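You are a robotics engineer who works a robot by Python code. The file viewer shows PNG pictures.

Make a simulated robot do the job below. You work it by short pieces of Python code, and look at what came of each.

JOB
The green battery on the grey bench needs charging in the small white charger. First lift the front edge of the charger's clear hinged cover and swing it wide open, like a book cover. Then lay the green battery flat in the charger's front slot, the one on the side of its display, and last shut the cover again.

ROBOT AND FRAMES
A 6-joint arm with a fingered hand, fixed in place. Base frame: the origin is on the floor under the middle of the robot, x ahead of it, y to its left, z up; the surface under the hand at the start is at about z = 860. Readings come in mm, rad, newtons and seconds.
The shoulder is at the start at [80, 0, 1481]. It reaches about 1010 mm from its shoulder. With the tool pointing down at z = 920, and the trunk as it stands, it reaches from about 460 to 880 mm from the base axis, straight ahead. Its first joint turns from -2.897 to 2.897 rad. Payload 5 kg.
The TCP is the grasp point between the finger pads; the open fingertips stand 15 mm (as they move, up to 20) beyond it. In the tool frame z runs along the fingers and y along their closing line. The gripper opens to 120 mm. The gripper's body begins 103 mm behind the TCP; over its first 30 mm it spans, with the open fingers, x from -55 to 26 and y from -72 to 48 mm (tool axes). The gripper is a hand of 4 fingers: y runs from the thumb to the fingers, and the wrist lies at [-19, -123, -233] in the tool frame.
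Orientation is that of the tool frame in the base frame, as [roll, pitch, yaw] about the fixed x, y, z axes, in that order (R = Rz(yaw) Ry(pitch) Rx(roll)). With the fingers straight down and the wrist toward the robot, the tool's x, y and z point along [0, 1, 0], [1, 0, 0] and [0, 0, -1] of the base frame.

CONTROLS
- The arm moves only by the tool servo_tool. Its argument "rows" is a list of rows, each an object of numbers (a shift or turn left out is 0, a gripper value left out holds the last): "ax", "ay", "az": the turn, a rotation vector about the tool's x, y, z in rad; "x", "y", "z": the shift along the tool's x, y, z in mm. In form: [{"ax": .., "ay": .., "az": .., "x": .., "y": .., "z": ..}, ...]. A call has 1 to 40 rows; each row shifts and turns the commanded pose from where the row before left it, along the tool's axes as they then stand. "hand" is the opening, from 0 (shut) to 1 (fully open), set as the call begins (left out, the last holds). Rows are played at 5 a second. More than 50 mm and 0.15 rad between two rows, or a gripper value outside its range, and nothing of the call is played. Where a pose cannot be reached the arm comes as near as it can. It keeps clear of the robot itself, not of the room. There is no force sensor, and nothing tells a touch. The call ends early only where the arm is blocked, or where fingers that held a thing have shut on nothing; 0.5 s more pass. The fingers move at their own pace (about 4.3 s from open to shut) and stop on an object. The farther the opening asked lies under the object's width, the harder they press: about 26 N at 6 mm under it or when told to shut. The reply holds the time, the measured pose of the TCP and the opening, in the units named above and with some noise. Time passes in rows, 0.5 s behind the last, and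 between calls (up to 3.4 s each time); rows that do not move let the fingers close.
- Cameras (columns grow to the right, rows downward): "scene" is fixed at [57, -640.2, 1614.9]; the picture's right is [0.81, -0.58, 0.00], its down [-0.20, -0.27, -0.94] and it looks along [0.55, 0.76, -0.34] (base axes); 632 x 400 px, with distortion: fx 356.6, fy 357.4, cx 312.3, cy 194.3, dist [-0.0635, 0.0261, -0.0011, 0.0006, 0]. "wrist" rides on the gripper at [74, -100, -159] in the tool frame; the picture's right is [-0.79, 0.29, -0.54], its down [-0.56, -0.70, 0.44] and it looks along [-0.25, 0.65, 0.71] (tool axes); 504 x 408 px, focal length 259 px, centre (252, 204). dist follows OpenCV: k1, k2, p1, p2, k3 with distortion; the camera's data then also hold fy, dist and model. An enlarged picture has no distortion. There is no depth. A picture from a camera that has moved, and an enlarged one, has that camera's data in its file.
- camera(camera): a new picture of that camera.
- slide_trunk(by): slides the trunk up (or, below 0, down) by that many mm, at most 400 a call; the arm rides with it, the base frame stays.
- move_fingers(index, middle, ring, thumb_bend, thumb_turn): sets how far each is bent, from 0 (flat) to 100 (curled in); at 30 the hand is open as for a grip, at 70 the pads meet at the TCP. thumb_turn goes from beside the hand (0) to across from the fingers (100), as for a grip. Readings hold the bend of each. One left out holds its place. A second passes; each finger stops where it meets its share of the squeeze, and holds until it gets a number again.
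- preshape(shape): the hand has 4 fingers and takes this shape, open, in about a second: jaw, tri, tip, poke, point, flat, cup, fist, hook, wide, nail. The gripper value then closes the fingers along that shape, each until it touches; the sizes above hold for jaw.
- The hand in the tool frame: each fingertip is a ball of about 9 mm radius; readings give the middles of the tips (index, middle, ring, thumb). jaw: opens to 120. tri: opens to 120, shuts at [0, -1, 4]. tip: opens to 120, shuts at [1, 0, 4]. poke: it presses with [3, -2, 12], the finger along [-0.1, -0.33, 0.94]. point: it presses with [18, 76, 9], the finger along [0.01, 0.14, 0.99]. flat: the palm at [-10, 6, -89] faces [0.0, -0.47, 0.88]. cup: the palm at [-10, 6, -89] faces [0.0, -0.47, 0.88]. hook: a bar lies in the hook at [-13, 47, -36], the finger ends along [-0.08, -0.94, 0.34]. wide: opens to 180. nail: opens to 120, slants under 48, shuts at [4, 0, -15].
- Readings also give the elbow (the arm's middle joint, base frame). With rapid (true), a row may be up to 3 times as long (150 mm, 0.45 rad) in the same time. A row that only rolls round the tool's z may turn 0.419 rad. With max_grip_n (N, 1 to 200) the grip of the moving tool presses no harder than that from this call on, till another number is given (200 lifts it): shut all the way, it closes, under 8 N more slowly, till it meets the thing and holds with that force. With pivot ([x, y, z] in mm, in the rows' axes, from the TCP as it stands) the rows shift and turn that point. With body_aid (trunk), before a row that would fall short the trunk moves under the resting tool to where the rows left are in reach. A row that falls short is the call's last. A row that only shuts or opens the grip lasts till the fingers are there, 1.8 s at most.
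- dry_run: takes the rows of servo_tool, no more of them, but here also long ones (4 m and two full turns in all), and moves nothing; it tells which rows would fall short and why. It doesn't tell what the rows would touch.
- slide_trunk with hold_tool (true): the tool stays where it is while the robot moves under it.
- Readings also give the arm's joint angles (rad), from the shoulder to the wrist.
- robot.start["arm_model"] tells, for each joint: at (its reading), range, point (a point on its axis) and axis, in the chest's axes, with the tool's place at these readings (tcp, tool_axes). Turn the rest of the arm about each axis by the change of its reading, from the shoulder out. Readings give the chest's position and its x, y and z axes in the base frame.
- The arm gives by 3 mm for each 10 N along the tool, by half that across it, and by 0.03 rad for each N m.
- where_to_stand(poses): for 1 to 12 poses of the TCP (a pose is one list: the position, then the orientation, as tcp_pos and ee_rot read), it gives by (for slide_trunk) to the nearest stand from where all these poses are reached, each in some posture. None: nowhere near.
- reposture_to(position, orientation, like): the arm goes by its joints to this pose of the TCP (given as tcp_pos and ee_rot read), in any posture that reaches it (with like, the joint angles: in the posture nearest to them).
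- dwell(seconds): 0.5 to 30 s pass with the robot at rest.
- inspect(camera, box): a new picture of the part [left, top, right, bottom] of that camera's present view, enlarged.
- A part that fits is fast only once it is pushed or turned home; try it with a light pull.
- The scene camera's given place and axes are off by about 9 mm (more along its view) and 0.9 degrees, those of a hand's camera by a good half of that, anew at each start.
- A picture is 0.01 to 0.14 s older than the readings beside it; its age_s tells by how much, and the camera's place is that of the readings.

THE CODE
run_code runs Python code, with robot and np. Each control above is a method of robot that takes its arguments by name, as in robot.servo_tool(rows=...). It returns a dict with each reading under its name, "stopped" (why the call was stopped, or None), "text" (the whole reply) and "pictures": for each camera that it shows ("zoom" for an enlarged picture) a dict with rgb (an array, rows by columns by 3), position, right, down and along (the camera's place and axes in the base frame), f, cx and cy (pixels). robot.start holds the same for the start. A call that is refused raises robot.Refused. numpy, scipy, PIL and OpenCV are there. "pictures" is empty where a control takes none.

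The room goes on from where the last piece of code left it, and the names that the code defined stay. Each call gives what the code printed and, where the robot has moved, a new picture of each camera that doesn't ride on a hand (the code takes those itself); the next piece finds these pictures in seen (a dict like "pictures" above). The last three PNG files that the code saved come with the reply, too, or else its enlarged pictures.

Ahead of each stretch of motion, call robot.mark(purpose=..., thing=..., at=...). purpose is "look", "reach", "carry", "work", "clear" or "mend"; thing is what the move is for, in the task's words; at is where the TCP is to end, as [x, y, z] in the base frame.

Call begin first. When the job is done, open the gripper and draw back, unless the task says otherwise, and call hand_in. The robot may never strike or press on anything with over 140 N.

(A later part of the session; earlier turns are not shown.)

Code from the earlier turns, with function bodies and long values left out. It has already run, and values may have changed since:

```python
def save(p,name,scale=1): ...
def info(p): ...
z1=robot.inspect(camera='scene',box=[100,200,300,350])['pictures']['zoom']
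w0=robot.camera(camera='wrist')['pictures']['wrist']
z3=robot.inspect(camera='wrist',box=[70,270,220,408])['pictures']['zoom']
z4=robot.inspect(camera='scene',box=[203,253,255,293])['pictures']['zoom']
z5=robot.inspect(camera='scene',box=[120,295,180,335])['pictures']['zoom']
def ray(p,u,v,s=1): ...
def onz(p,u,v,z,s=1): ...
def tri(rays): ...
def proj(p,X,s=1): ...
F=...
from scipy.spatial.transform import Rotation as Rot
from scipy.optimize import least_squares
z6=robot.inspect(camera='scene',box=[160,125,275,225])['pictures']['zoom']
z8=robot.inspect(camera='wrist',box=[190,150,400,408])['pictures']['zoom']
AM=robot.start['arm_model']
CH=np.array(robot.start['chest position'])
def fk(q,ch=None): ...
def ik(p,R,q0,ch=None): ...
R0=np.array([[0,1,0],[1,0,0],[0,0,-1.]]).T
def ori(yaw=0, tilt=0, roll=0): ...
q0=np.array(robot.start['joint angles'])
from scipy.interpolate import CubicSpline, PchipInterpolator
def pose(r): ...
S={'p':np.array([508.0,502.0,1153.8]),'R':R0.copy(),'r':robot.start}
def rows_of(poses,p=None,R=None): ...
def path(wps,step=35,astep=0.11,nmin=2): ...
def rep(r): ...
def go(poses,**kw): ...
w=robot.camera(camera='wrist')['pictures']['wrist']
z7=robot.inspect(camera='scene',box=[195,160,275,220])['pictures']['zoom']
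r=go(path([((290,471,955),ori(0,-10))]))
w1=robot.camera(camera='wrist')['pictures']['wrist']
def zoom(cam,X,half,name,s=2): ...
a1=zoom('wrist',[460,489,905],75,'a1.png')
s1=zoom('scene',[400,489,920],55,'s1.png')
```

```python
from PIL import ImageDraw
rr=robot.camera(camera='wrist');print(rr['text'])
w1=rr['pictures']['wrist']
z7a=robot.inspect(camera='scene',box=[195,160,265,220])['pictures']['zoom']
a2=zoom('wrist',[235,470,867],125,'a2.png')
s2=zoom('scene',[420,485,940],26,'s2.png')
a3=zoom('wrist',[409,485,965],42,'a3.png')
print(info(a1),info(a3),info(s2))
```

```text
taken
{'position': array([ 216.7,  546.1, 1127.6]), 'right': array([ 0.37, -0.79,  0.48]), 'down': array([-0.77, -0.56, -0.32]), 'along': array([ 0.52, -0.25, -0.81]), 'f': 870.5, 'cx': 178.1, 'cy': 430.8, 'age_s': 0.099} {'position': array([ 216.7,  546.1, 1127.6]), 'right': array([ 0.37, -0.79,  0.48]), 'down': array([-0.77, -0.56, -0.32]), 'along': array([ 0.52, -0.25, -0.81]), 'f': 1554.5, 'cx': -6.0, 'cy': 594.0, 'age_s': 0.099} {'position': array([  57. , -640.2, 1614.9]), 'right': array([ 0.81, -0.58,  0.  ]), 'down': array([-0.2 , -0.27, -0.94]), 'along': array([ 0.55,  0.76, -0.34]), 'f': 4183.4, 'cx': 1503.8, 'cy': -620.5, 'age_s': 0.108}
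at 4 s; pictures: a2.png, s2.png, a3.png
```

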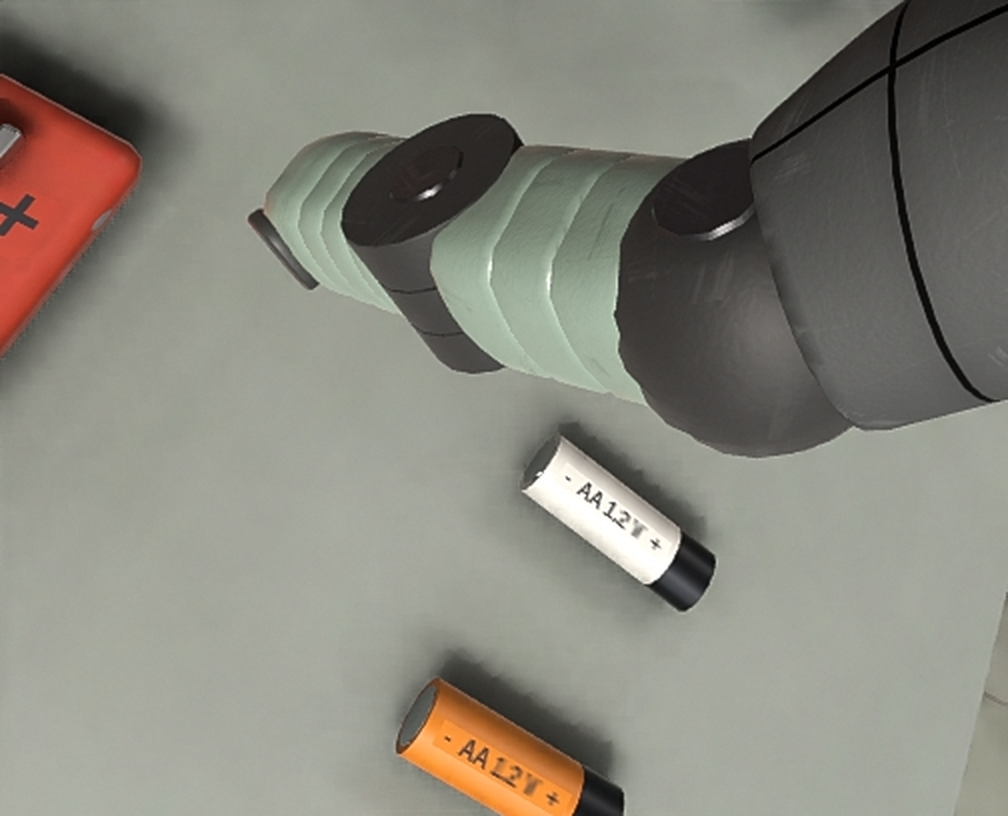

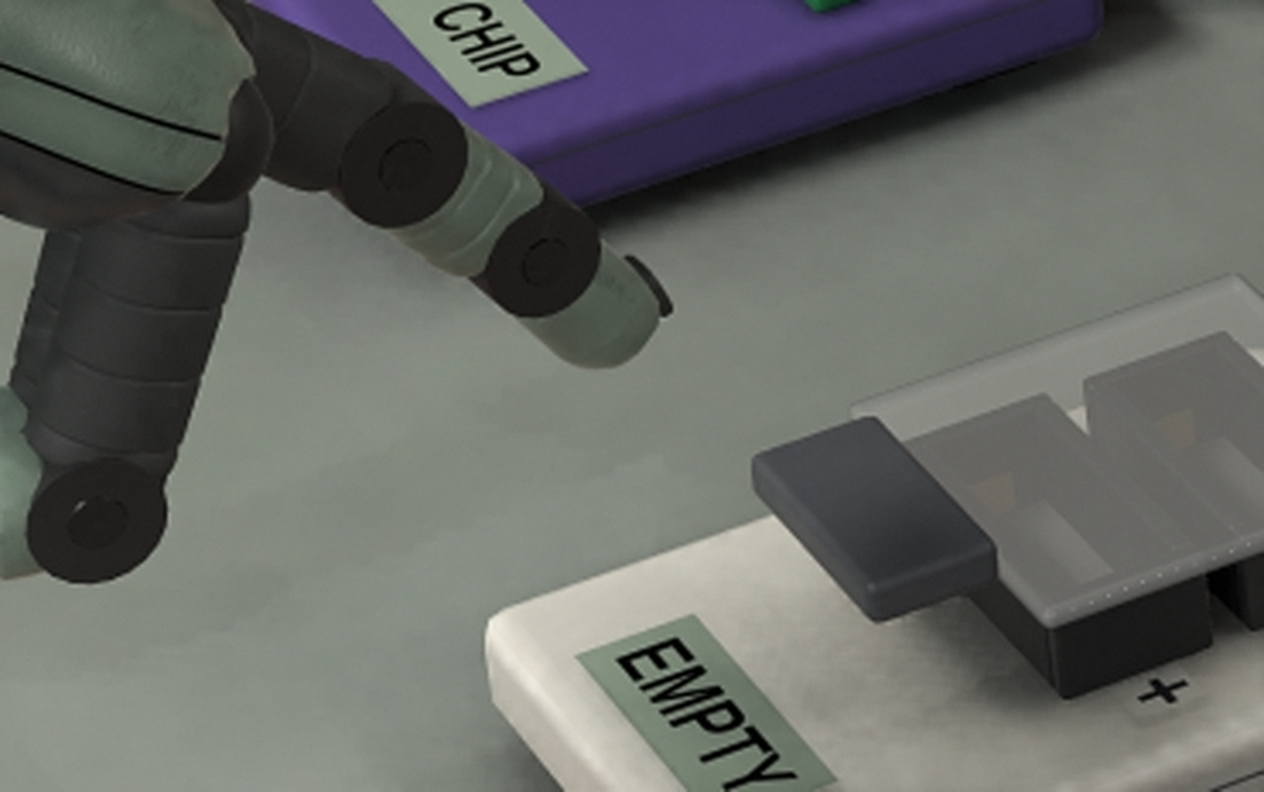

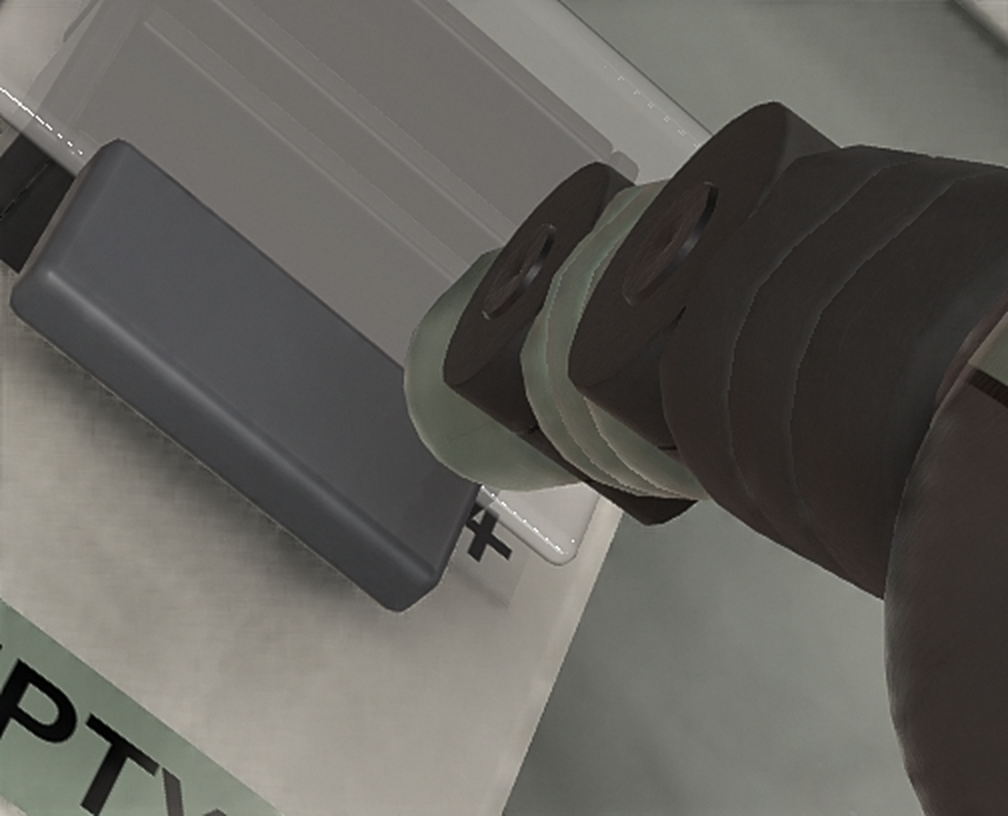

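```python
def iswrist(p): return abs(p['position'][1]+640.2)>1
CAL=np.zeros(12)
def corr(p,c=None):
    c=CAL if c is None else c
    c=c[6:12] if iswrist(p) else c[:6]
    M=np.array([p['right'],p['down'],p['along']]).T
    M2=M@Rot.from_rotvec(c[3:]).as_matrix()
    q=dict(p);q.update(position=np.array(p['position'])+M@c[:3],right=M2[:,0],down=M2[:,1],along=M2[:,2]);return q
OBS=[] # name,pic,uv,scale,sigma(px at scale)
for k,(a,b) in F.items():
    sg=1.5 if k[0] in 'pd' else 3
    OBS+=[(k,z3,a,2,sg),(k,z4,b,2,sg)]
for k,a in {'plus1':(635,495),'led':(570,731),'dBL':(260,453),'dBR':(523,653),'dFR':(486,731),'dFL':(212,528),'tBL':(427,272),'tFR':(603,516),'tFL':(381,346),'cBL':(476,25),'cFR':(683,510),'cFL':(342,232)}.items():
    OBS.append((k,a1,a,2,1.5 if k[0] in 'pd' else 4))
OBS+=[('w+',a2,(656,544),2,2),('w+',z5,(1059,202),2,2),('w-',a2,(569,478),2,2),('w-',z5,(1041,122),2,2),
      ('o+',a2,(553,798),2,2),('o+',z5,(766,314),2,2),('o-',a2,(447,738),2,2),('o-',z5,(744,233),2,2),
      ('r+',a2,(15,215),2,2),('r+',s1,(102,543),2,2),('reset',w0,(51,447),2,2),('reset',s1,(789,115),2,3),
      ('plug',w0,(456,441),2,3),('plug',z1,(490,91),1,2),('plug',w1,(714,22),2,4)]
def tipb(r,i):
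    p,R=pose(r);return p+R@np.array(r['fingertips'][i])
r0=robot.start;r1=S['r']
KN=[(tipb(r0,3),z7a,(372,643),2,5),(tipb(r0,2),z7a,(903,554),2,4),(tipb(r0,1),z7a,(868,549),2,4),(tipb(r0,0),z7a,(828,524),2,5),
    (tipb(r0,0),z8,(421,134),2,3),(tipb(r0,1),z8,(481,173),2,3),(tipb(r0,2),z8,(545,205),2,3),(tipb(r0,3),z8,(265,695),2,6),
    (tipb(r1,0),s2,(605,315),2,6),(tipb(r1,0),a3,(520,372),2,10)]
def bundle():
    global CAL,PT
    names=sorted({o[0] for o in OBS})
    X0=np.array([tri([ray(corr(o[1]),*o[2],o[3]) for o in OBS if o[0]==n])[0] for n in names])
    def f(x):
        c=x[:12];X=x[12:].reshape(-1,3);res=[c/np.array([6,6,10,.011,.011,.011,3.5,3.5,5,.006,.006,.006])]
        cc={}
        def C(p):
            if id(p) not in cc: cc[id(p)]=corr(p,c)
            return cc[id(p)]
        for n,p,uv,s,sg in OBS: res.append((proj(C(p),X[names.index(n)],s)-uv)/sg)
        for Xk,p,uv,s,sg in KN: res.append((proj(C(p),Xk,s)-uv)/sg)
        return np.concatenate(res)
    s=least_squares(f,np.r_[CAL,X0.ravel()],x_scale='jac',loss='soft_l1')
    CAL=s.x[:12];PT=dict(zip(names,s.x[12:].reshape(-1,3)))
    print('scene',CAL[:3],np.degrees(CAL[3:6]),'wrist',CAL[6:9],np.degrees(CAL[9:]),'rms',np.sqrt(np.mean(s.fun**2)))
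    print('known res',s.fun[-2*len(KN):])
    sd=np.sqrt(np.diag(np.linalg.inv(s.jac.T@s.jac)))[12:].reshape(-1,3)
    for n,d in zip(names,sd): print(n,PT[n],d)
bundle()
```

```text
scene [  5.86  -4.06 -14.88] [-0.35 -0.04  1.29] wrist [-0.69 -0.01  8.52] [-0.49 -0.21  0.13] rms 0.6435172496070617
known res [ 0.68 -0.06  0.1  -0.39 -0.48  0.79  0.14  0.39 -1.47  0.21 -2.02  2.25 -0.1   1.09  1.06 -3.08  0.05 -1.73  2.53 -0.54]
cBL [529.1  530.12 905.5 ] [1.04 1.07 1.09]
cBR [529.57 450.7  904.98] [1.12 1.26 1.15]
cFL [460.31 529.97 906.16] [1.06 0.96 1.31]
cFR [460.   450.81 905.94] [0.95 0.95 1.08]
dBL [427.41 519.9  884.03] [0.89 0.82 1.07]
dBR [427.19 459.92 884.13] [0.89 0.84 1.04]
dFL [407.58 519.99 884.27] [0.87 0.79 1.11]
dFR [407.59 459.98 884.16] [0.87 0.8  1.07]
led [419.35 445.36 884.71] [0.95 0.93 1.17]
o+ [187.8  432.9  872.93] [0.72 0.94 1.62]
o- [190.11 459.07 872.67] [0.72 0.9  1.66]
plug [640.62 490.15 988.66] [2.99 2.01 2.28]
plus1 [478.47 451.96 884.05] [0.94 0.92 0.96]
plus2 [510.55 451.89 884.12] [0.99 1.04 0.96]
r+ [237.19 582.57 881.3 ] [0.85 0.76 1.97]
reset [530.41 712.18 887.65] [1.64 2.09 2.57]
tBL [458.91 514.67 911.75] [0.93 0.9  1.09]
tBR [459.35 465.66 910.51] [0.95 1.01 1.12]
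tFL [438.61 515.19 911.35] [0.91 0.87 1.12]
tFR [438.77 466.28 911.56] [0.92 0.9  1.08]
w+ [237.51 433.05 872.85] [0.76 0.9  1.51]
w- [241.4  458.87 872.69] [0.76 0.86 1.53]
at 4 s; pictures: none, as the robot has not moved
```

```python
TIP=np.array(S['r']['fingertips'][0]);Ro=ori(0,-5)
def at(x,R,tip): return (np.array(x,float)-R@tip,R)
robot.mark(purpose='reach',thing="front edge of the charger's cover",at=at((431,490.3,896),Ro,TIP)[0].round().tolist())
ps=path([at((418,490.3,908),Ro,TIP),at((431,490.3,896),Ro,TIP)],step=18)
r=go(ps)
b1=zoom('wrist',[440,490,895],60,'a1.png')
s3=zoom('scene',[450,490,900],30,'s1.png')
print(proj(corr(b1),tipb(r,0),2),proj(corr(s3),tipb(r,0),2))
for k in ['dBL','dFL','tFL','tBL','cFL']: print(k,proj(corr(b1),PT[k],2))
```

```text
stopped None t 5.9 tcp [315.1 475.3 874.7] err [ 1.4  -0.4  -1.15] rot err [-0.11  0.13 -0.1 ] w 150.5
 q [-1.288, 0.241, 0.0, 1.513, -0.531, -1.583, 1.236] chest [0.5, -1.2, 1479.6] bend [0.0, 100.0, 100.0, 55.0, 64.0] tips [[14.6, 115.1, -30.3], [-13.6, -9.2, -67.6], [-33.4, -10.8, -74.0], [65.8, -41.0, -10.0]]
 tips base [[432.5, 489.7, 894.6], [312.0, 461.8, 942.9], [310.9, 442.1, 949.4], [275.3, 541.2, 888.2]]
[520.89 412.14] [583.6  466.84]
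dBL [240.38 322.43]
dFL [181.65 428.96]
tFL [455.6  127.38]
tBL [508.96  31.3 ]
cFL [373.43 -32.56]
at 6 s; pictures: scene, a1.png, s1.png
```

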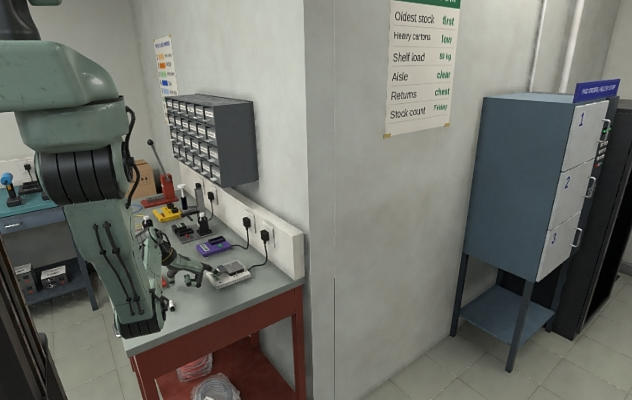

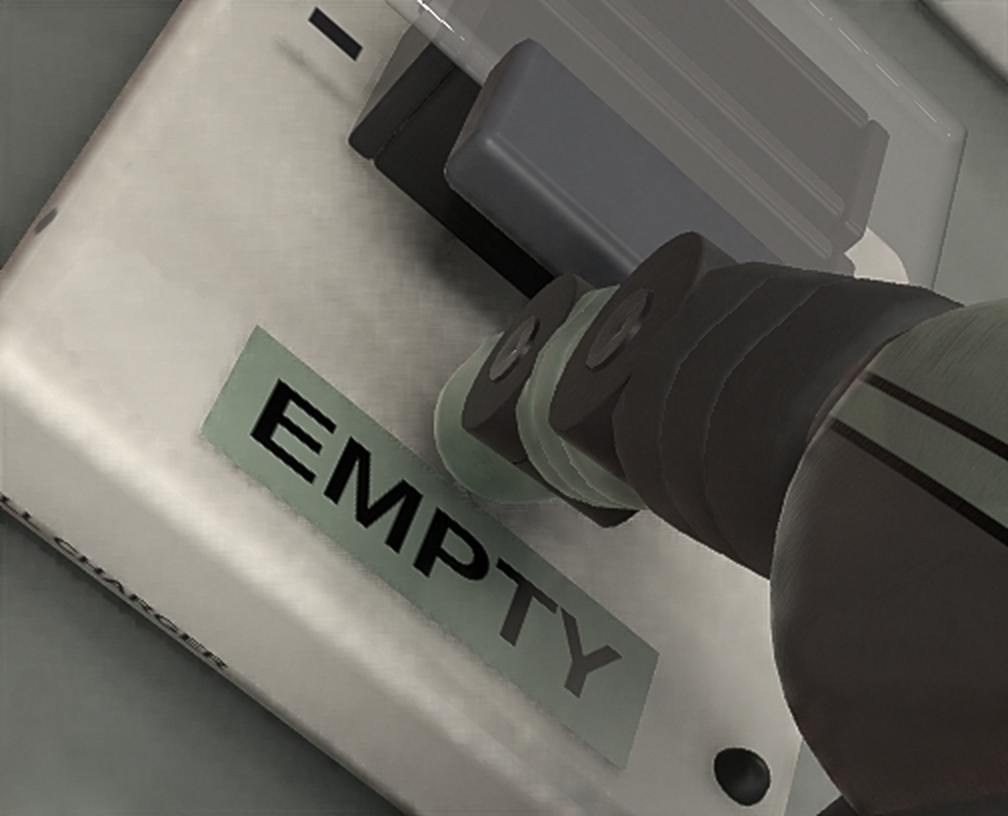

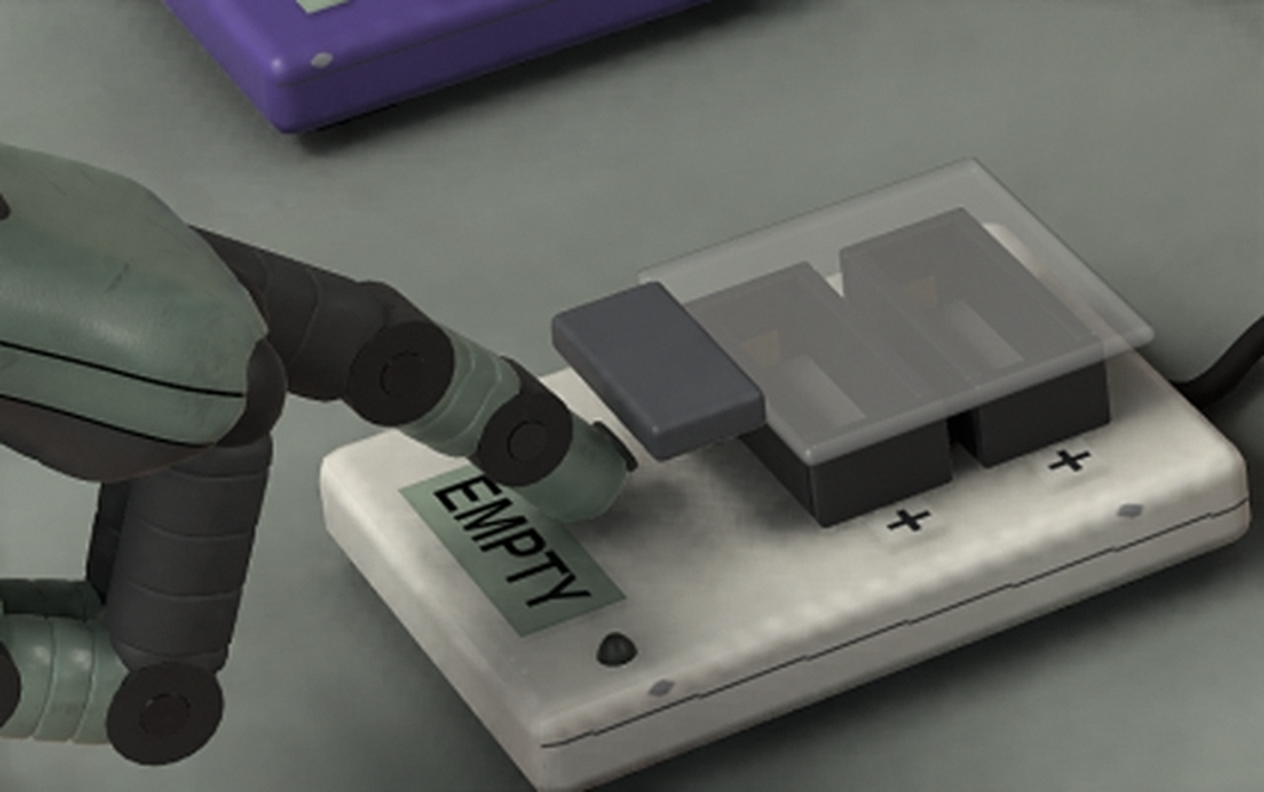

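```python
for k,a in {'led':(742,777),'dBL':(257,325),'dBR':(660,656),'dFR':(623,771),'dFL':(198,431),'cBR':(969,129)}.items():
    OBS.append((k,b1,a,2,4 if k[0] in 'pd' else 6))
H=np.array([529.5,490.3,905.])
def arc(th,u,n):
    t=np.radians(th);return H+u*np.array([-np.cos(t),0,np.sin(t)])+n*np.array([np.sin(t),0,np.cos(t)])
robot.mark(purpose='work',thing="charger's clear hinged cover",at=at(arc(100,81,-11),Ro,TIP)[0].round().tolist())
ps=[at((435,490.3,896),Ro,TIP),at((439,490.3,897),Ro,TIP)]+[at(arc(t,u,-10.5),Ro,TIP) for t,u in [(4,86),(8,83.5),(14,82),(21,81),(29,81),(36,81)]]
r=go(ps)
b2=zoom('wrist',[470,490,920],80,'a1.png')
s4=zoom('scene',[470,490,925],36,'s1.png')
```

```text
stopped None t 8.0 tcp [340.2 476.5 923.5] err [-0.3   0.8  -0.46] rot err [ 0.    0.13 -0.1 ] w 150.1
 q [-1.236, 0.278, 0.0, 1.604, -0.524, -1.667, 1.129] chest [0.6, -1.1, 1479.6] bend [0.0, 100.0, 100.0, 55.0, 64.0] tips [[14.3, 115.5, -29.1], [-13.6, -9.2, -67.6], [-33.4, -10.8, -74.0], [65.8, -41.0, -10.0]]
 tips base [[457.9, 490.6, 942.1], [337.1, 462.9, 991.7], [336.0, 443.1, 998.2], [300.4, 542.4, 937.1]]
at 8 s; pictures: scene, a1.png, s1.png
```

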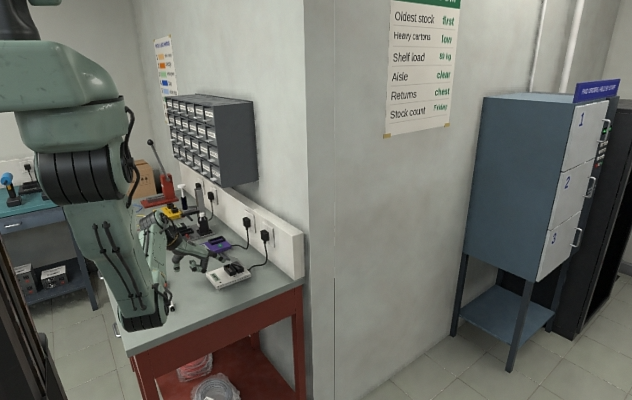

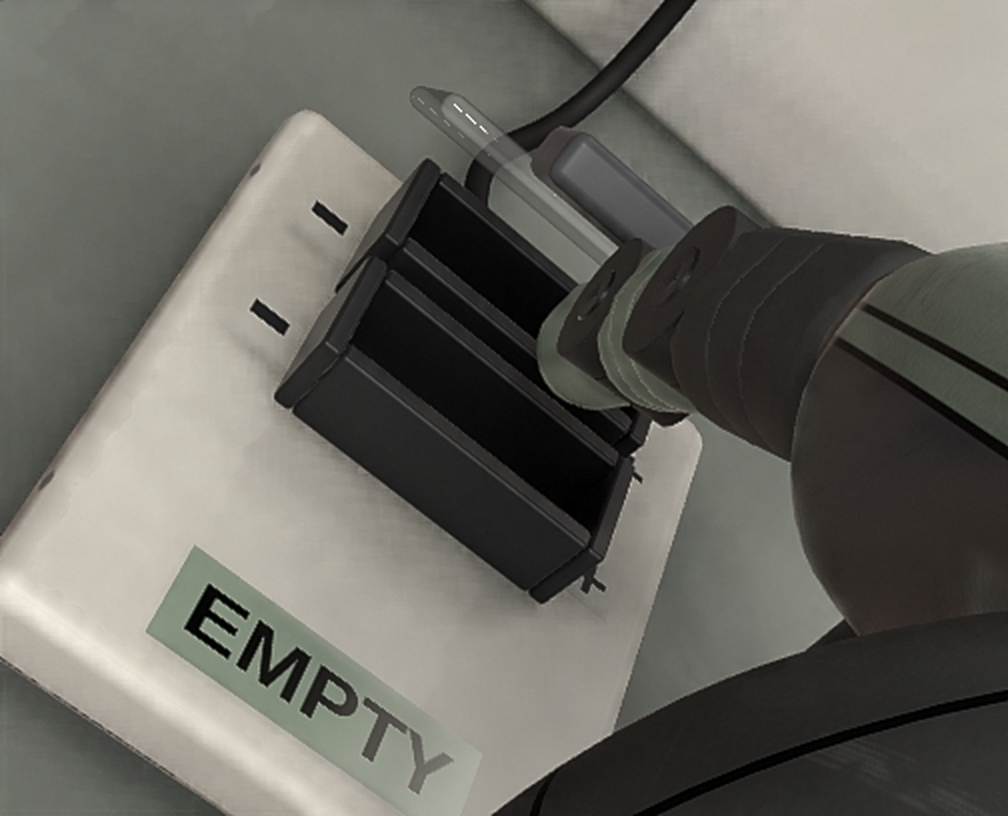

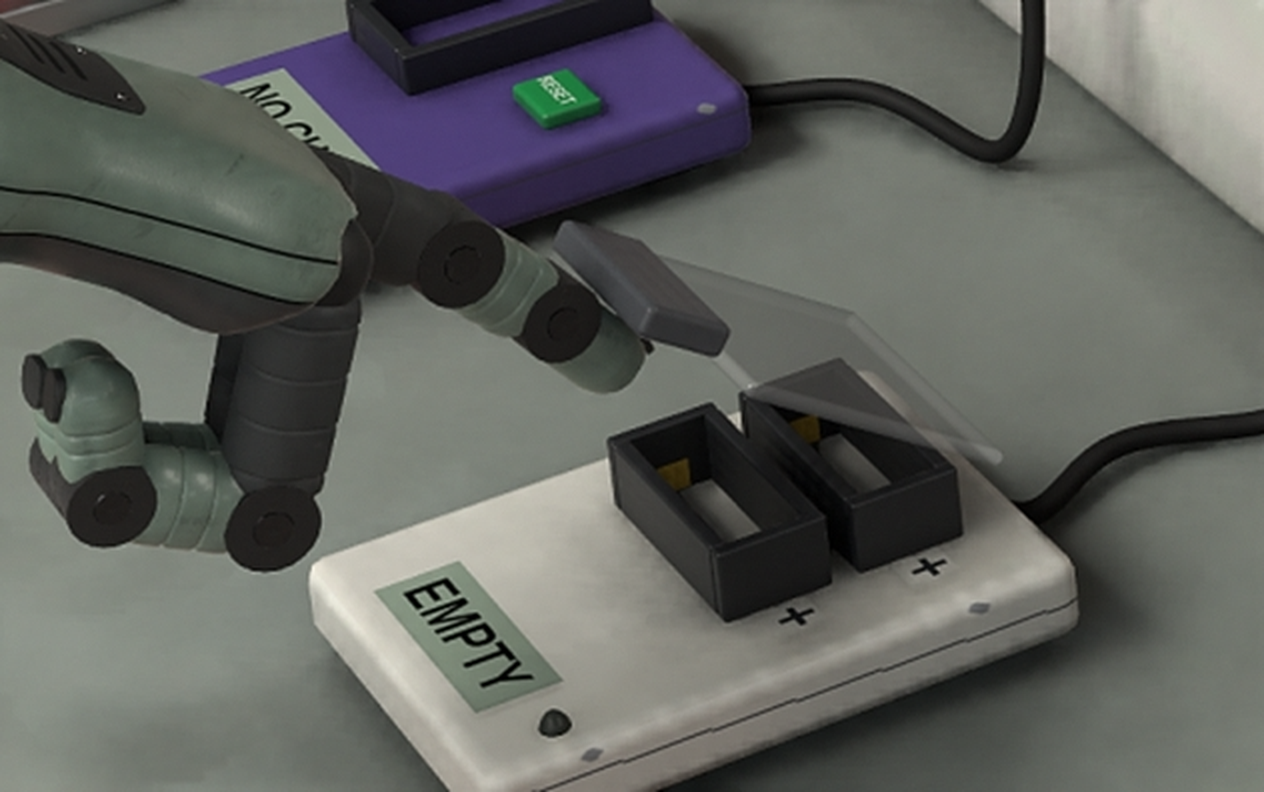

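```python
def ony(p,u,v,y,s=2):
    o,d=ray(corr(p),u,v,s); return o+d*(y-o[1])/d[1]
print('hinge corner',ony(s4,1000,458,450.5),'front corner',ony(s4,751,389,450.5),'plus',onz(corr(s4),796,616,884,2))
ps=[at(arc(t,81,-11),Ro,TIP) for t in [41,49,58,67,76,85,92,97]]
r=go(ps)
b3=zoom('wrist',[490,490,915],100,'a1.png')
s5=zoom('scene',[500,490,940],40,'s1.png')
b3b=zoom('wrist',[478,490,895],55,'a2.png')
```

```text
hinge corner [529.94 450.5  905.75] front corner [474.01 450.5  944.35] plus [479.  452.2 884. ]
stopped None t 10.1 tcp [411.9 476.5 966.2] err [ 0.75  0.8  -0.38] rot err [ 0.    0.13 -0.1 ] w 150.0
 q [-1.105, 0.368, 0.0, 1.597, -0.494, -1.679, 0.979] chest [0.4, -1.1, 1479.6] bend [0.0, 100.0, 100.0, 55.0, 64.0] tips [[14.3, 115.5, -29.1], [-13.6, -9.2, -67.6], [-33.4, -10.8, -74.0], [65.8, -41.0, -10.0]]
 tips base [[529.6, 490.6, 984.8], [408.8, 462.9, 1034.4], [407.7, 443.1, 1040.9], [372.1, 542.4, 979.8]]
at 10 s; pictures: scene, a1.png, s1.png, a2.png
```

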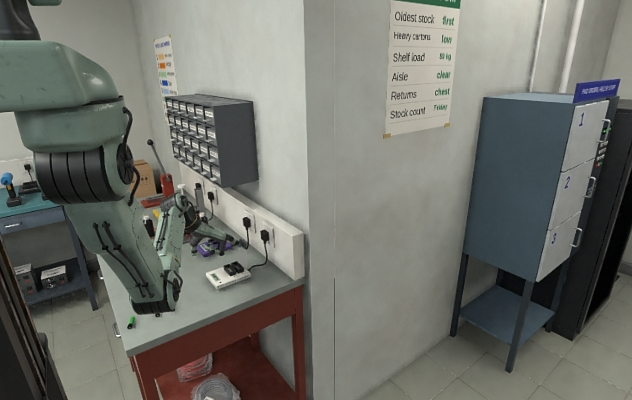

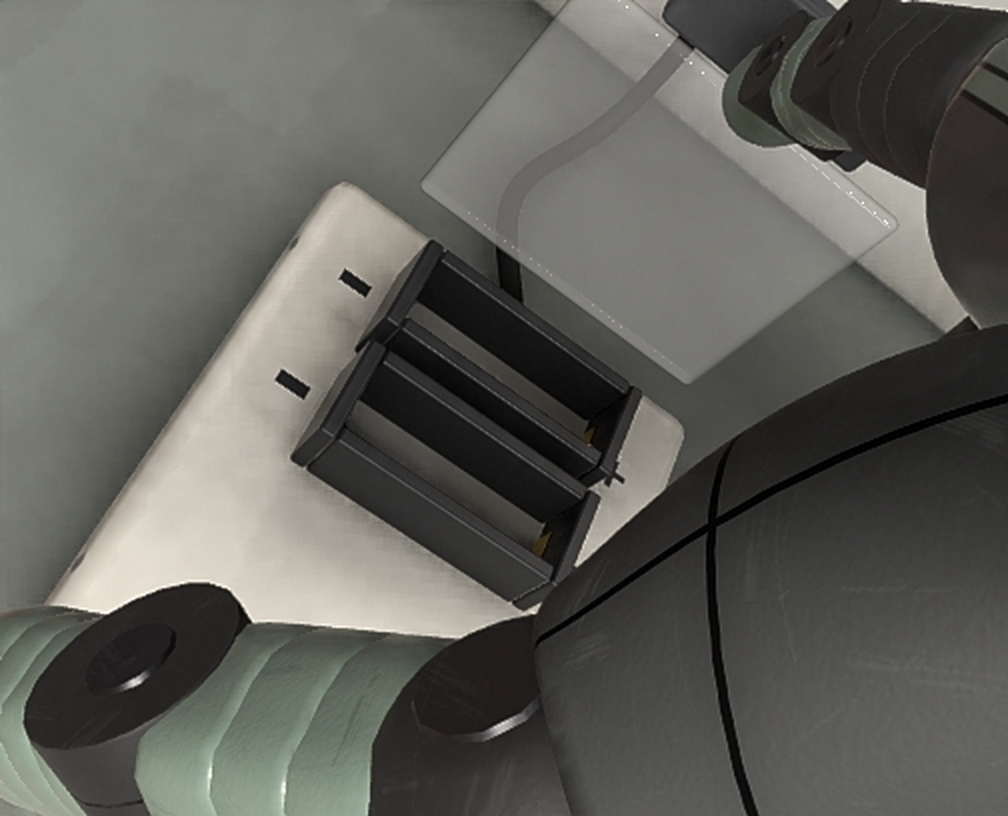

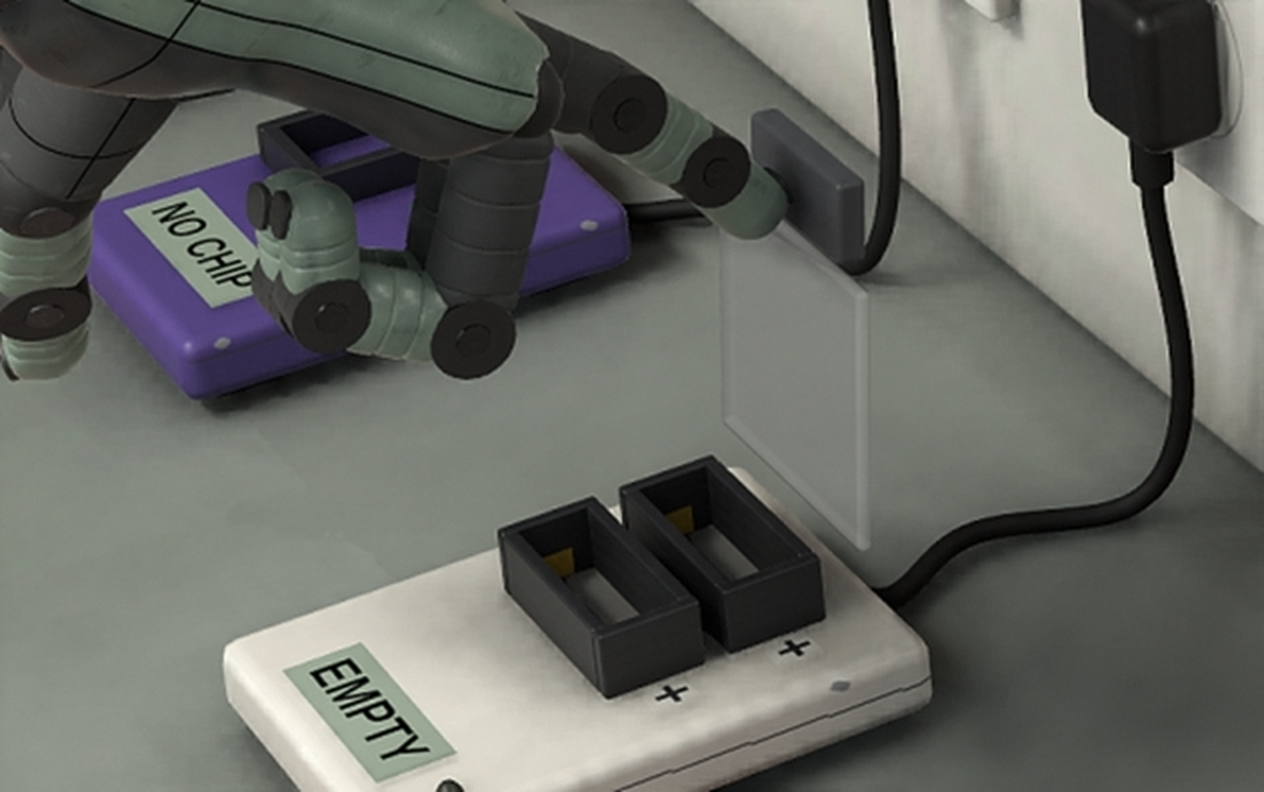

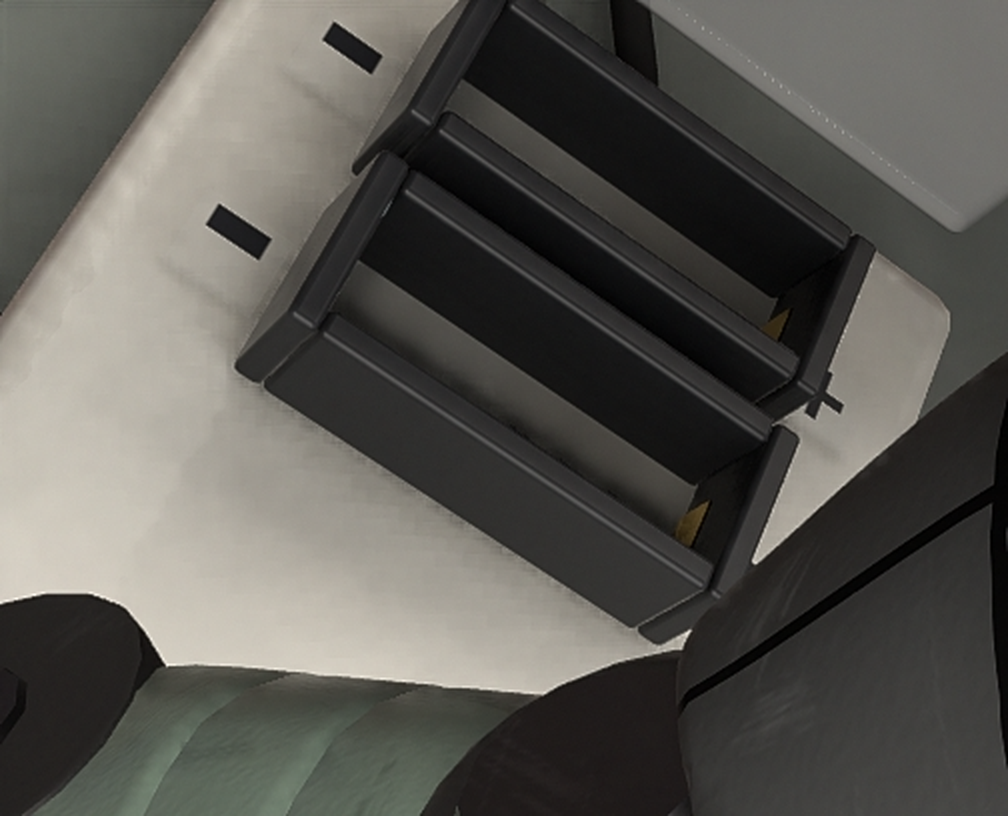

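```python
a=ony(s5,865,549,450.5);b=ony(s5,864,293,450.5);print(a,b,np.degrees(np.arctan2(b[2]-a[2],-(b[0]-a[0]))))
OBS+=[('m1',b3b,(238,232),2,4),('m2',b3b,(352,48),2,4),('plus2',b3b,(821,395),2,4),('m1',b2,(270,317),2,3),('m2',b2,(330,218),2,3),('plus1',b2,(591,578),2,3),('m1',b1,(335,33),2,4),('m1',z3,(411,307),2,2),('m2',z3,(489,178),2,2),
 ('dBL',b2,(194,545),2,3),('dFL',b2,(146,631),2,3),('dBR',b2,(483,753),2,3),
 ('sFL',b3b,(292,312),2,5),('sBL',b3b,(387,148),2,5),('sBR',b3b,(800,434),2,5),('sFR',b3b,(727,603),2,6),
 ('sFL',s5,(498,529),2,2),('sBL',s5,(594,496),2,2),('sBR',s5,(700,602),2,2),('sFR',s5,(598,637),2,2),
 ('sFL',b2,(322,342),2,4),('sBL',b2,(374,254),2,4),('sBR',b2,(637,462),2,4),('sFR',b2,(600,560),2,4)]
bundle()
ps=[at(arc(t,81,-11),Ro,TIP) for t in [100,104,107,109]]
robot.mark(purpose='work',thing="charger's clear hinged cover",at=ps[-1][0].round().tolist())
r=go(ps)
b4=zoom('wrist',[500,490,930],110,'a1.png')
s6=zoom('scene',[500,490,940],40,'s1.png')
```

```text
[530.96 450.5  905.01] [537.11 450.5  973.48] 95.13731838990363
scene [ -1.37  -3.43 -22.2 ] [-0.25  0.32  1.22] wrist [-4.63 -0.88  7.62] [-0.81  0.72  0.15] rms 1.1665913996006083
known res [ 1.23  0.54  0.15  0.62 -0.5   1.81  0.08  1.22 -1.38 -0.31 -2.19  1.61 -0.53  0.36  2.68 -3.73  0.26 -1.51  2.29 -0.81]
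cBL [529.02 528.06 906.6 ] [0.95 1.   1.18]
cBR [528.9  448.04 907.14] [0.97 1.   1.1 ]
cFL [460.35 528.44 906.72] [0.99 0.96 1.54]
cFR [459.45 449.24 906.99] [0.89 0.91 1.08]
dBL [427.41 518.44 884.82] [0.81 0.79 1.01]
dBR [426.77 458.33 885.19] [0.8  0.8  0.98]
dFL [407.62 518.66 885.  ] [0.79 0.79 1.02]
dFR [407.13 458.62 884.99] [0.78 0.78 1.  ]
led [418.71 443.62 885.79] [0.86 0.88 1.08]
m1 [480.92 526.48 885.69] [0.93 0.85 1.3 ]
m2 [511.98 526.39 888.53] [1.03 0.89 1.38]
o+ [186.72 433.07 872.73] [0.69 1.01 1.47]
o- [189.23 459.43 872.38] [0.7  0.98 1.51]
plug [640.11 488.05 990.27] [2.73 1.91 2.24]
plus1 [478.02 449.97 885.4 ] [0.84 0.84 0.95]
plus2 [510.05 449.37 885.82] [0.86 0.89 0.95]
r+ [237.17 582.63 881.33] [0.78 0.83 1.81]
reset [530.9  707.85 890.39] [1.49 1.86 2.44]
sBL [490.81 518.55 903.45] [0.9  0.9  1.18]
sBR [490.89 456.95 903.37] [0.89 0.93 1.16]
sFL [465.39 518.78 903.23] [0.87 0.86 1.11]
sFR [464.86 457.73 903.33] [0.88 0.95 1.16]
tBL [458.78 513.35 912.5 ] [0.85 0.91 1.11]
tBR [458.89 464.09 911.59] [0.86 0.96 1.1 ]
tFL [438.52 514.07 911.95] [0.84 0.89 1.15]
tFR [438.35 465.04 912.38] [0.86 0.9  1.07]
w+ [236.58 432.83 872.89] [0.73 0.96 1.38]
w- [240.65 458.8  872.65] [0.73 0.93 1.4 ]
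stopped None t 11.4 tcp [429.  477.4 965.2] err [0.83 1.7  0.18] rot err [-0.06  0.08 -0.05] w 149.8
 q [-1.077, 0.387, 0.0, 1.564, -0.487, -1.655, 0.962] chest [0.4, -1.1, 1479.6] bend [1.0, 100.0, 100.0, 55.0, 64.0] tips [[14.7, 113.7, -29.1], [-13.6, -9.2, -67.6], [-33.4, -10.8, -74.0], [65.8, -41.0, -10.0]]
 tips base [[544.8, 492.0, 984.1], [425.8, 463.9, 1033.4], [424.8, 444.1, 1039.9], [389.1, 543.2, 978.7]]
at 11 s; pictures: scene, a1.png, s1.png
```

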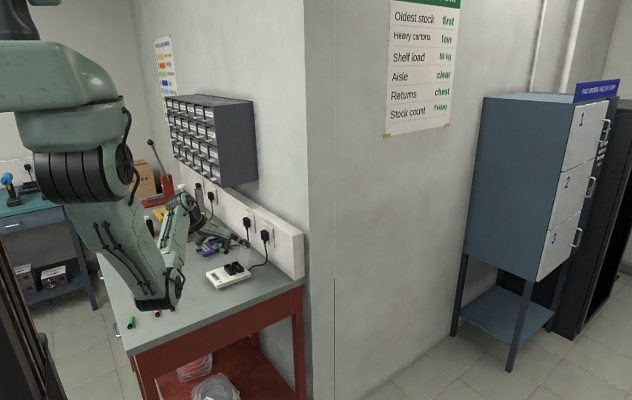

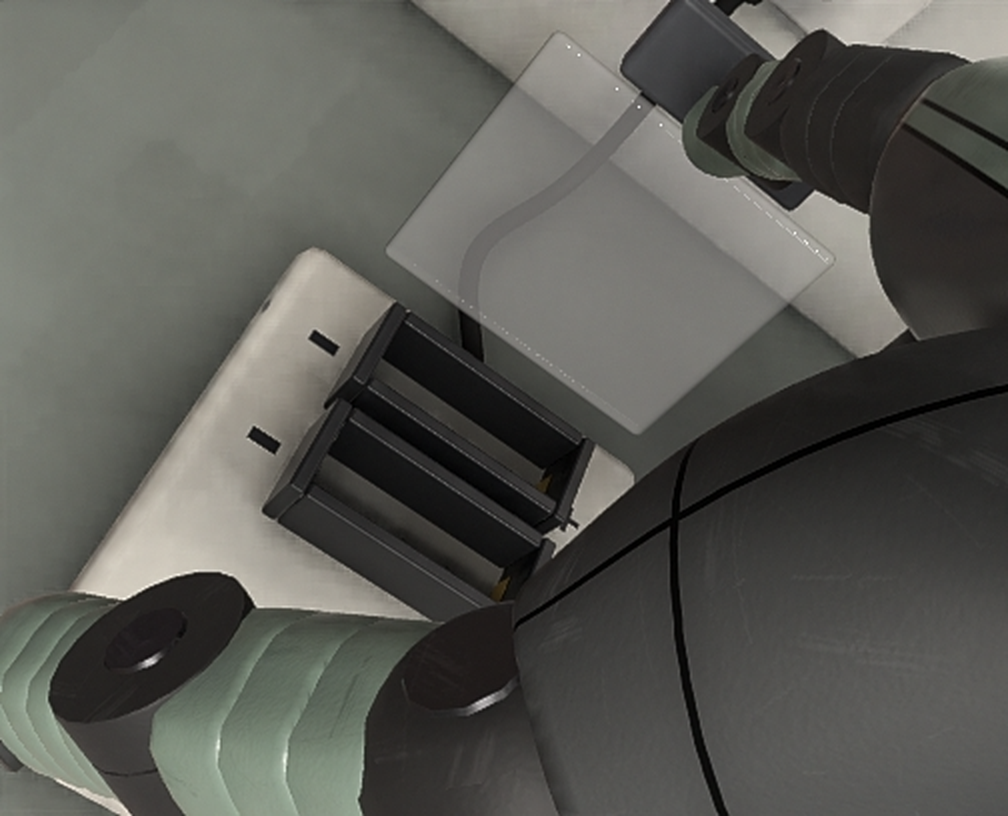

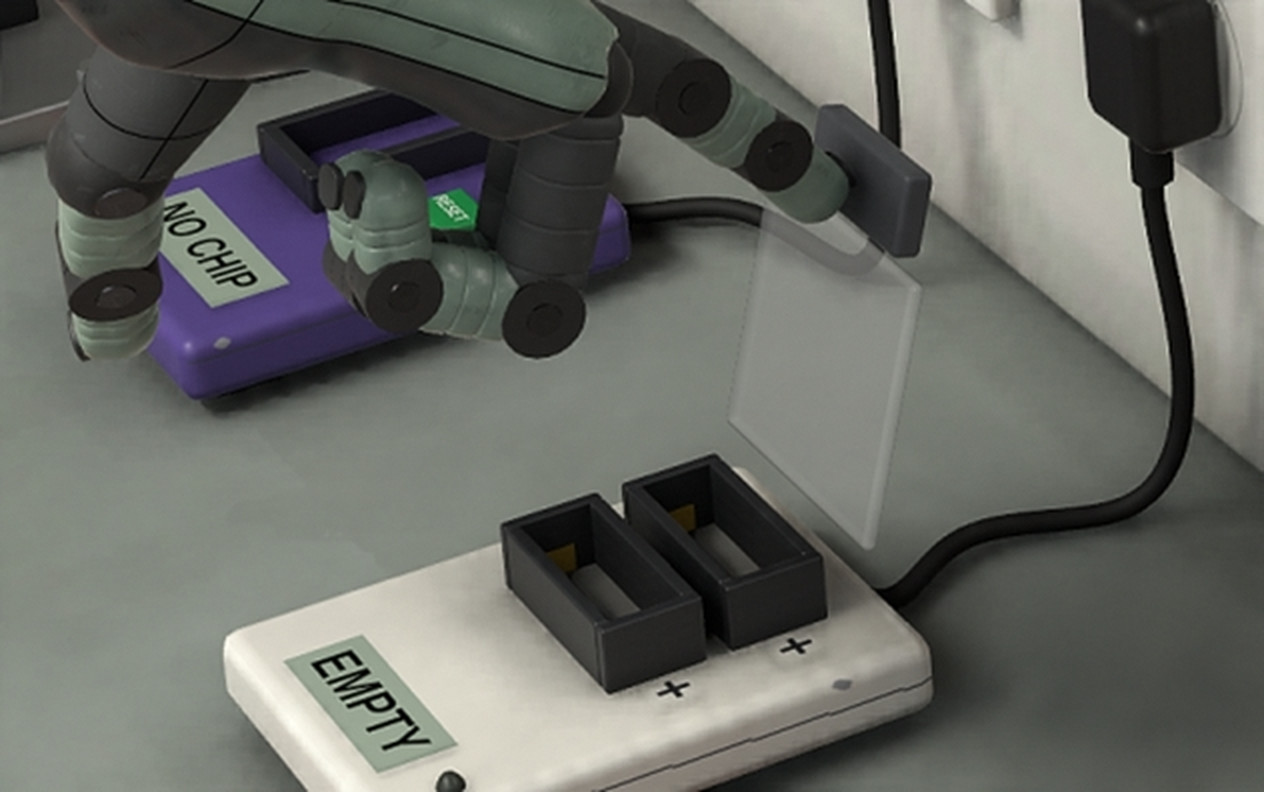

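```python
robot.mark(purpose='clear',thing="charger's clear hinged cover",at=[395,473,968])
p=S['p']
r=go([(p+d,Ro) for d in np.array([[-3,0,0.3],[-8,0,0.8],[-20,-1,2],[-33,-3,3]])])
s7=zoom('scene',[500,490,940],40,'s1.png')
b5=zoom('wrist',[485,490,900],80,'a1.png')
g1=zoom('scene',[112,422,867],14,'g1.png')
gp=onz(corr(z5),233,644,867,2);gm=onz(corr(z5),297,452,867,2);print(gp,gm,(gp+gm)/2,np.linalg.norm(gp-gm),np.degrees(np.arctan2(*(gm-gp)[:2])))
G=(gp+gm)/2
print(robot.dry_run(rows=rows_of(path([((G[0],G[1],930),ori(-21)),((G[0],G[1],860),ori(-21))])))['text'])
for dz in [0,40,80]:
  for o in [(-21,0),(-21,5),(-21,10),(-21,0,5),(-21,0,10)]:
    for z in [860,920]:
        q,e=ik(np.array([G[0],G[1],z]),ori(*o),q0,CH+[0,0,dz]);print(dz,o,z,q,round(e,1))
```

```text
stopped None t 12.7 tcp [396.6 473.  969.9] err [1.43 0.3  1.88] rot err [ 0.06 -0.04 -0.05] w 151.2
 q [-1.131, 0.346, 0.0, 1.637, -0.504, -1.705, 0.991] chest [0.5, -1.1, 1479.6] bend [0.0, 100.0, 100.0, 55.0, 64.0] tips [[14.8, 115.5, -30.0], [-13.6, -9.2, -67.6], [-33.4, -10.8, -74.0], [65.8, -41.0, -10.0]]
 tips base [[514.3, 487.7, 989.8], [393.3, 459.3, 1038.0], [392.2, 439.5, 1044.5], [356.7, 538.8, 983.5]]
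[ 96.31 407.51 867.  ] [114.33 452.63 867.  ] [105.32 430.07 867.  ] 48.58545171482786 21.770010287283622
would fall short: row 5, 6, 7, 8, 9, 10, 11, 12 (row 5: joint 5 at its end (1 is at the shoulder); short by 19.0 mm and 0.017 rad; another posture of the arm reaches the last pose; with body_aid the robot looks for a place from which the rows are in reach)
fingertips at the last pose, as now bent (base frame): [[220.0, 403.0, 890.0], [93.0, 422.0, 928.0], [84.0, 404.0, 934.0], [91.0, 507.0, 870.0]]
0 (-21, 0) 860 [-1.78  0.22  0.    1.48 -0.59 -2.01  1.98] 0.0
0 (-21, 0) 920 [-1.76  0.18  0.    1.63 -0.63 -2.01  1.88] 38.6
0 (-21, 5) 860 [-1.81  0.24  0.    1.4  -0.66 -2.01  2.  ] 5.2
0 (-21, 5) 920 [-1.79  0.21  0.    1.56 -0.71 -2.01  1.89] 43.5
0 (-21, 10) 860 [-1.84  0.27  0.    1.3  -0.72 -2.01  2.03] 10.2
0 (-21, 10) 920 [-1.82  0.23  0.    1.48 -0.78 -2.01  1.9 ] 48.1
0 (-21, 0, 5) 860 [-1.8   0.17  0.    1.53 -0.62 -1.96  2.03] 0.0
0 (-21, 0, 5) 920 [-1.79  0.16  0.    1.68 -0.66 -2.01  1.93] 25.1
0 (-21, 0, 10) 860 [-1.83  0.13  0.    1.57 -0.65 -1.92  2.1 ] 0.0
0 (-21, 0, 10) 920 [-1.82  0.13  0.    1.72 -0.69 -2.01  1.99] 11.6
40 (-21, 0) 860 [-1.78  0.22  0.    1.35 -0.56 -1.91  2.05] 0.0
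40 (-21, 0) 920 [-1.77  0.21  0.    1.52 -0.6  -2.01  1.95] 13.1
40 (-21, 5) 860 [-1.81  0.26  0.    1.27 -0.62 -1.93  2.08] 0.0
40 (-21, 5) 920 [-1.81  0.23  0.    1.45 -0.67 -2.01  1.97] 18.4
40 (-21, 10) 860 [-1.85  0.29  0.    1.17 -0.68 -1.95  2.11] 0.0
40 (-21, 10) 920 [-1.83  0.26  0.    1.36 -0.74 -2.01  1.99] 23.5
40 (-21, 0, 5) 860 [-1.8   0.18  0.    1.4  -0.59 -1.87  2.11] 0.0
40 (-21, 0, 5) 920 [-1.8   0.18  0.    1.58 -0.63 -2.01  2.  ] 0.6
40 (-21, 0, 10) 860 [-1.83  0.14  0.    1.44 -0.63 -1.82  2.17] 0.0
40 (-21, 0, 10) 920 [-1.83  0.13  0.    1.62 -0.66 -1.96  2.06] 0.0
80 (-21, 0) 860 [-1.78  0.24  0.    1.2  -0.54 -1.8   2.12] 0.0
80 (-21, 0) 920 [-1.78  0.22  0.    1.42 -0.58 -1.96  2.01] 0.0
80 (-21, 5) 860 [-1.81  0.28  0.    1.11 -0.6  -1.82  2.16] 0.0
80 (-21, 5) 920 [-1.81  0.25  0.    1.34 -0.64 -1.98  2.04] 0.0
80 (-21, 10) 860 [-1.85  0.33  0.    1.   -0.65 -1.84  2.2 ] 0.0
80 (-21, 10) 920 [-1.85  0.28  0.    1.25 -0.7  -2.    2.07] 0.0
80 (-21, 0, 5) 860 [-1.8   0.2   0.    1.26 -0.58 -1.76  2.18] 0.0
80 (-21, 0, 5) 920 [-1.8   0.17  0.    1.47 -0.61 -1.91  2.07] 0.0
80 (-21, 0, 10) 860 [-1.83  0.15  0.    1.3  -0.61 -1.72  2.24] 0.0
80 (-21, 0, 10) 920 [-1.83  0.13  0.    1.51 -0.64 -1.87  2.13] 0.0
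at 13 s; pictures: scene, s1.png, a1.png, g1.png
```

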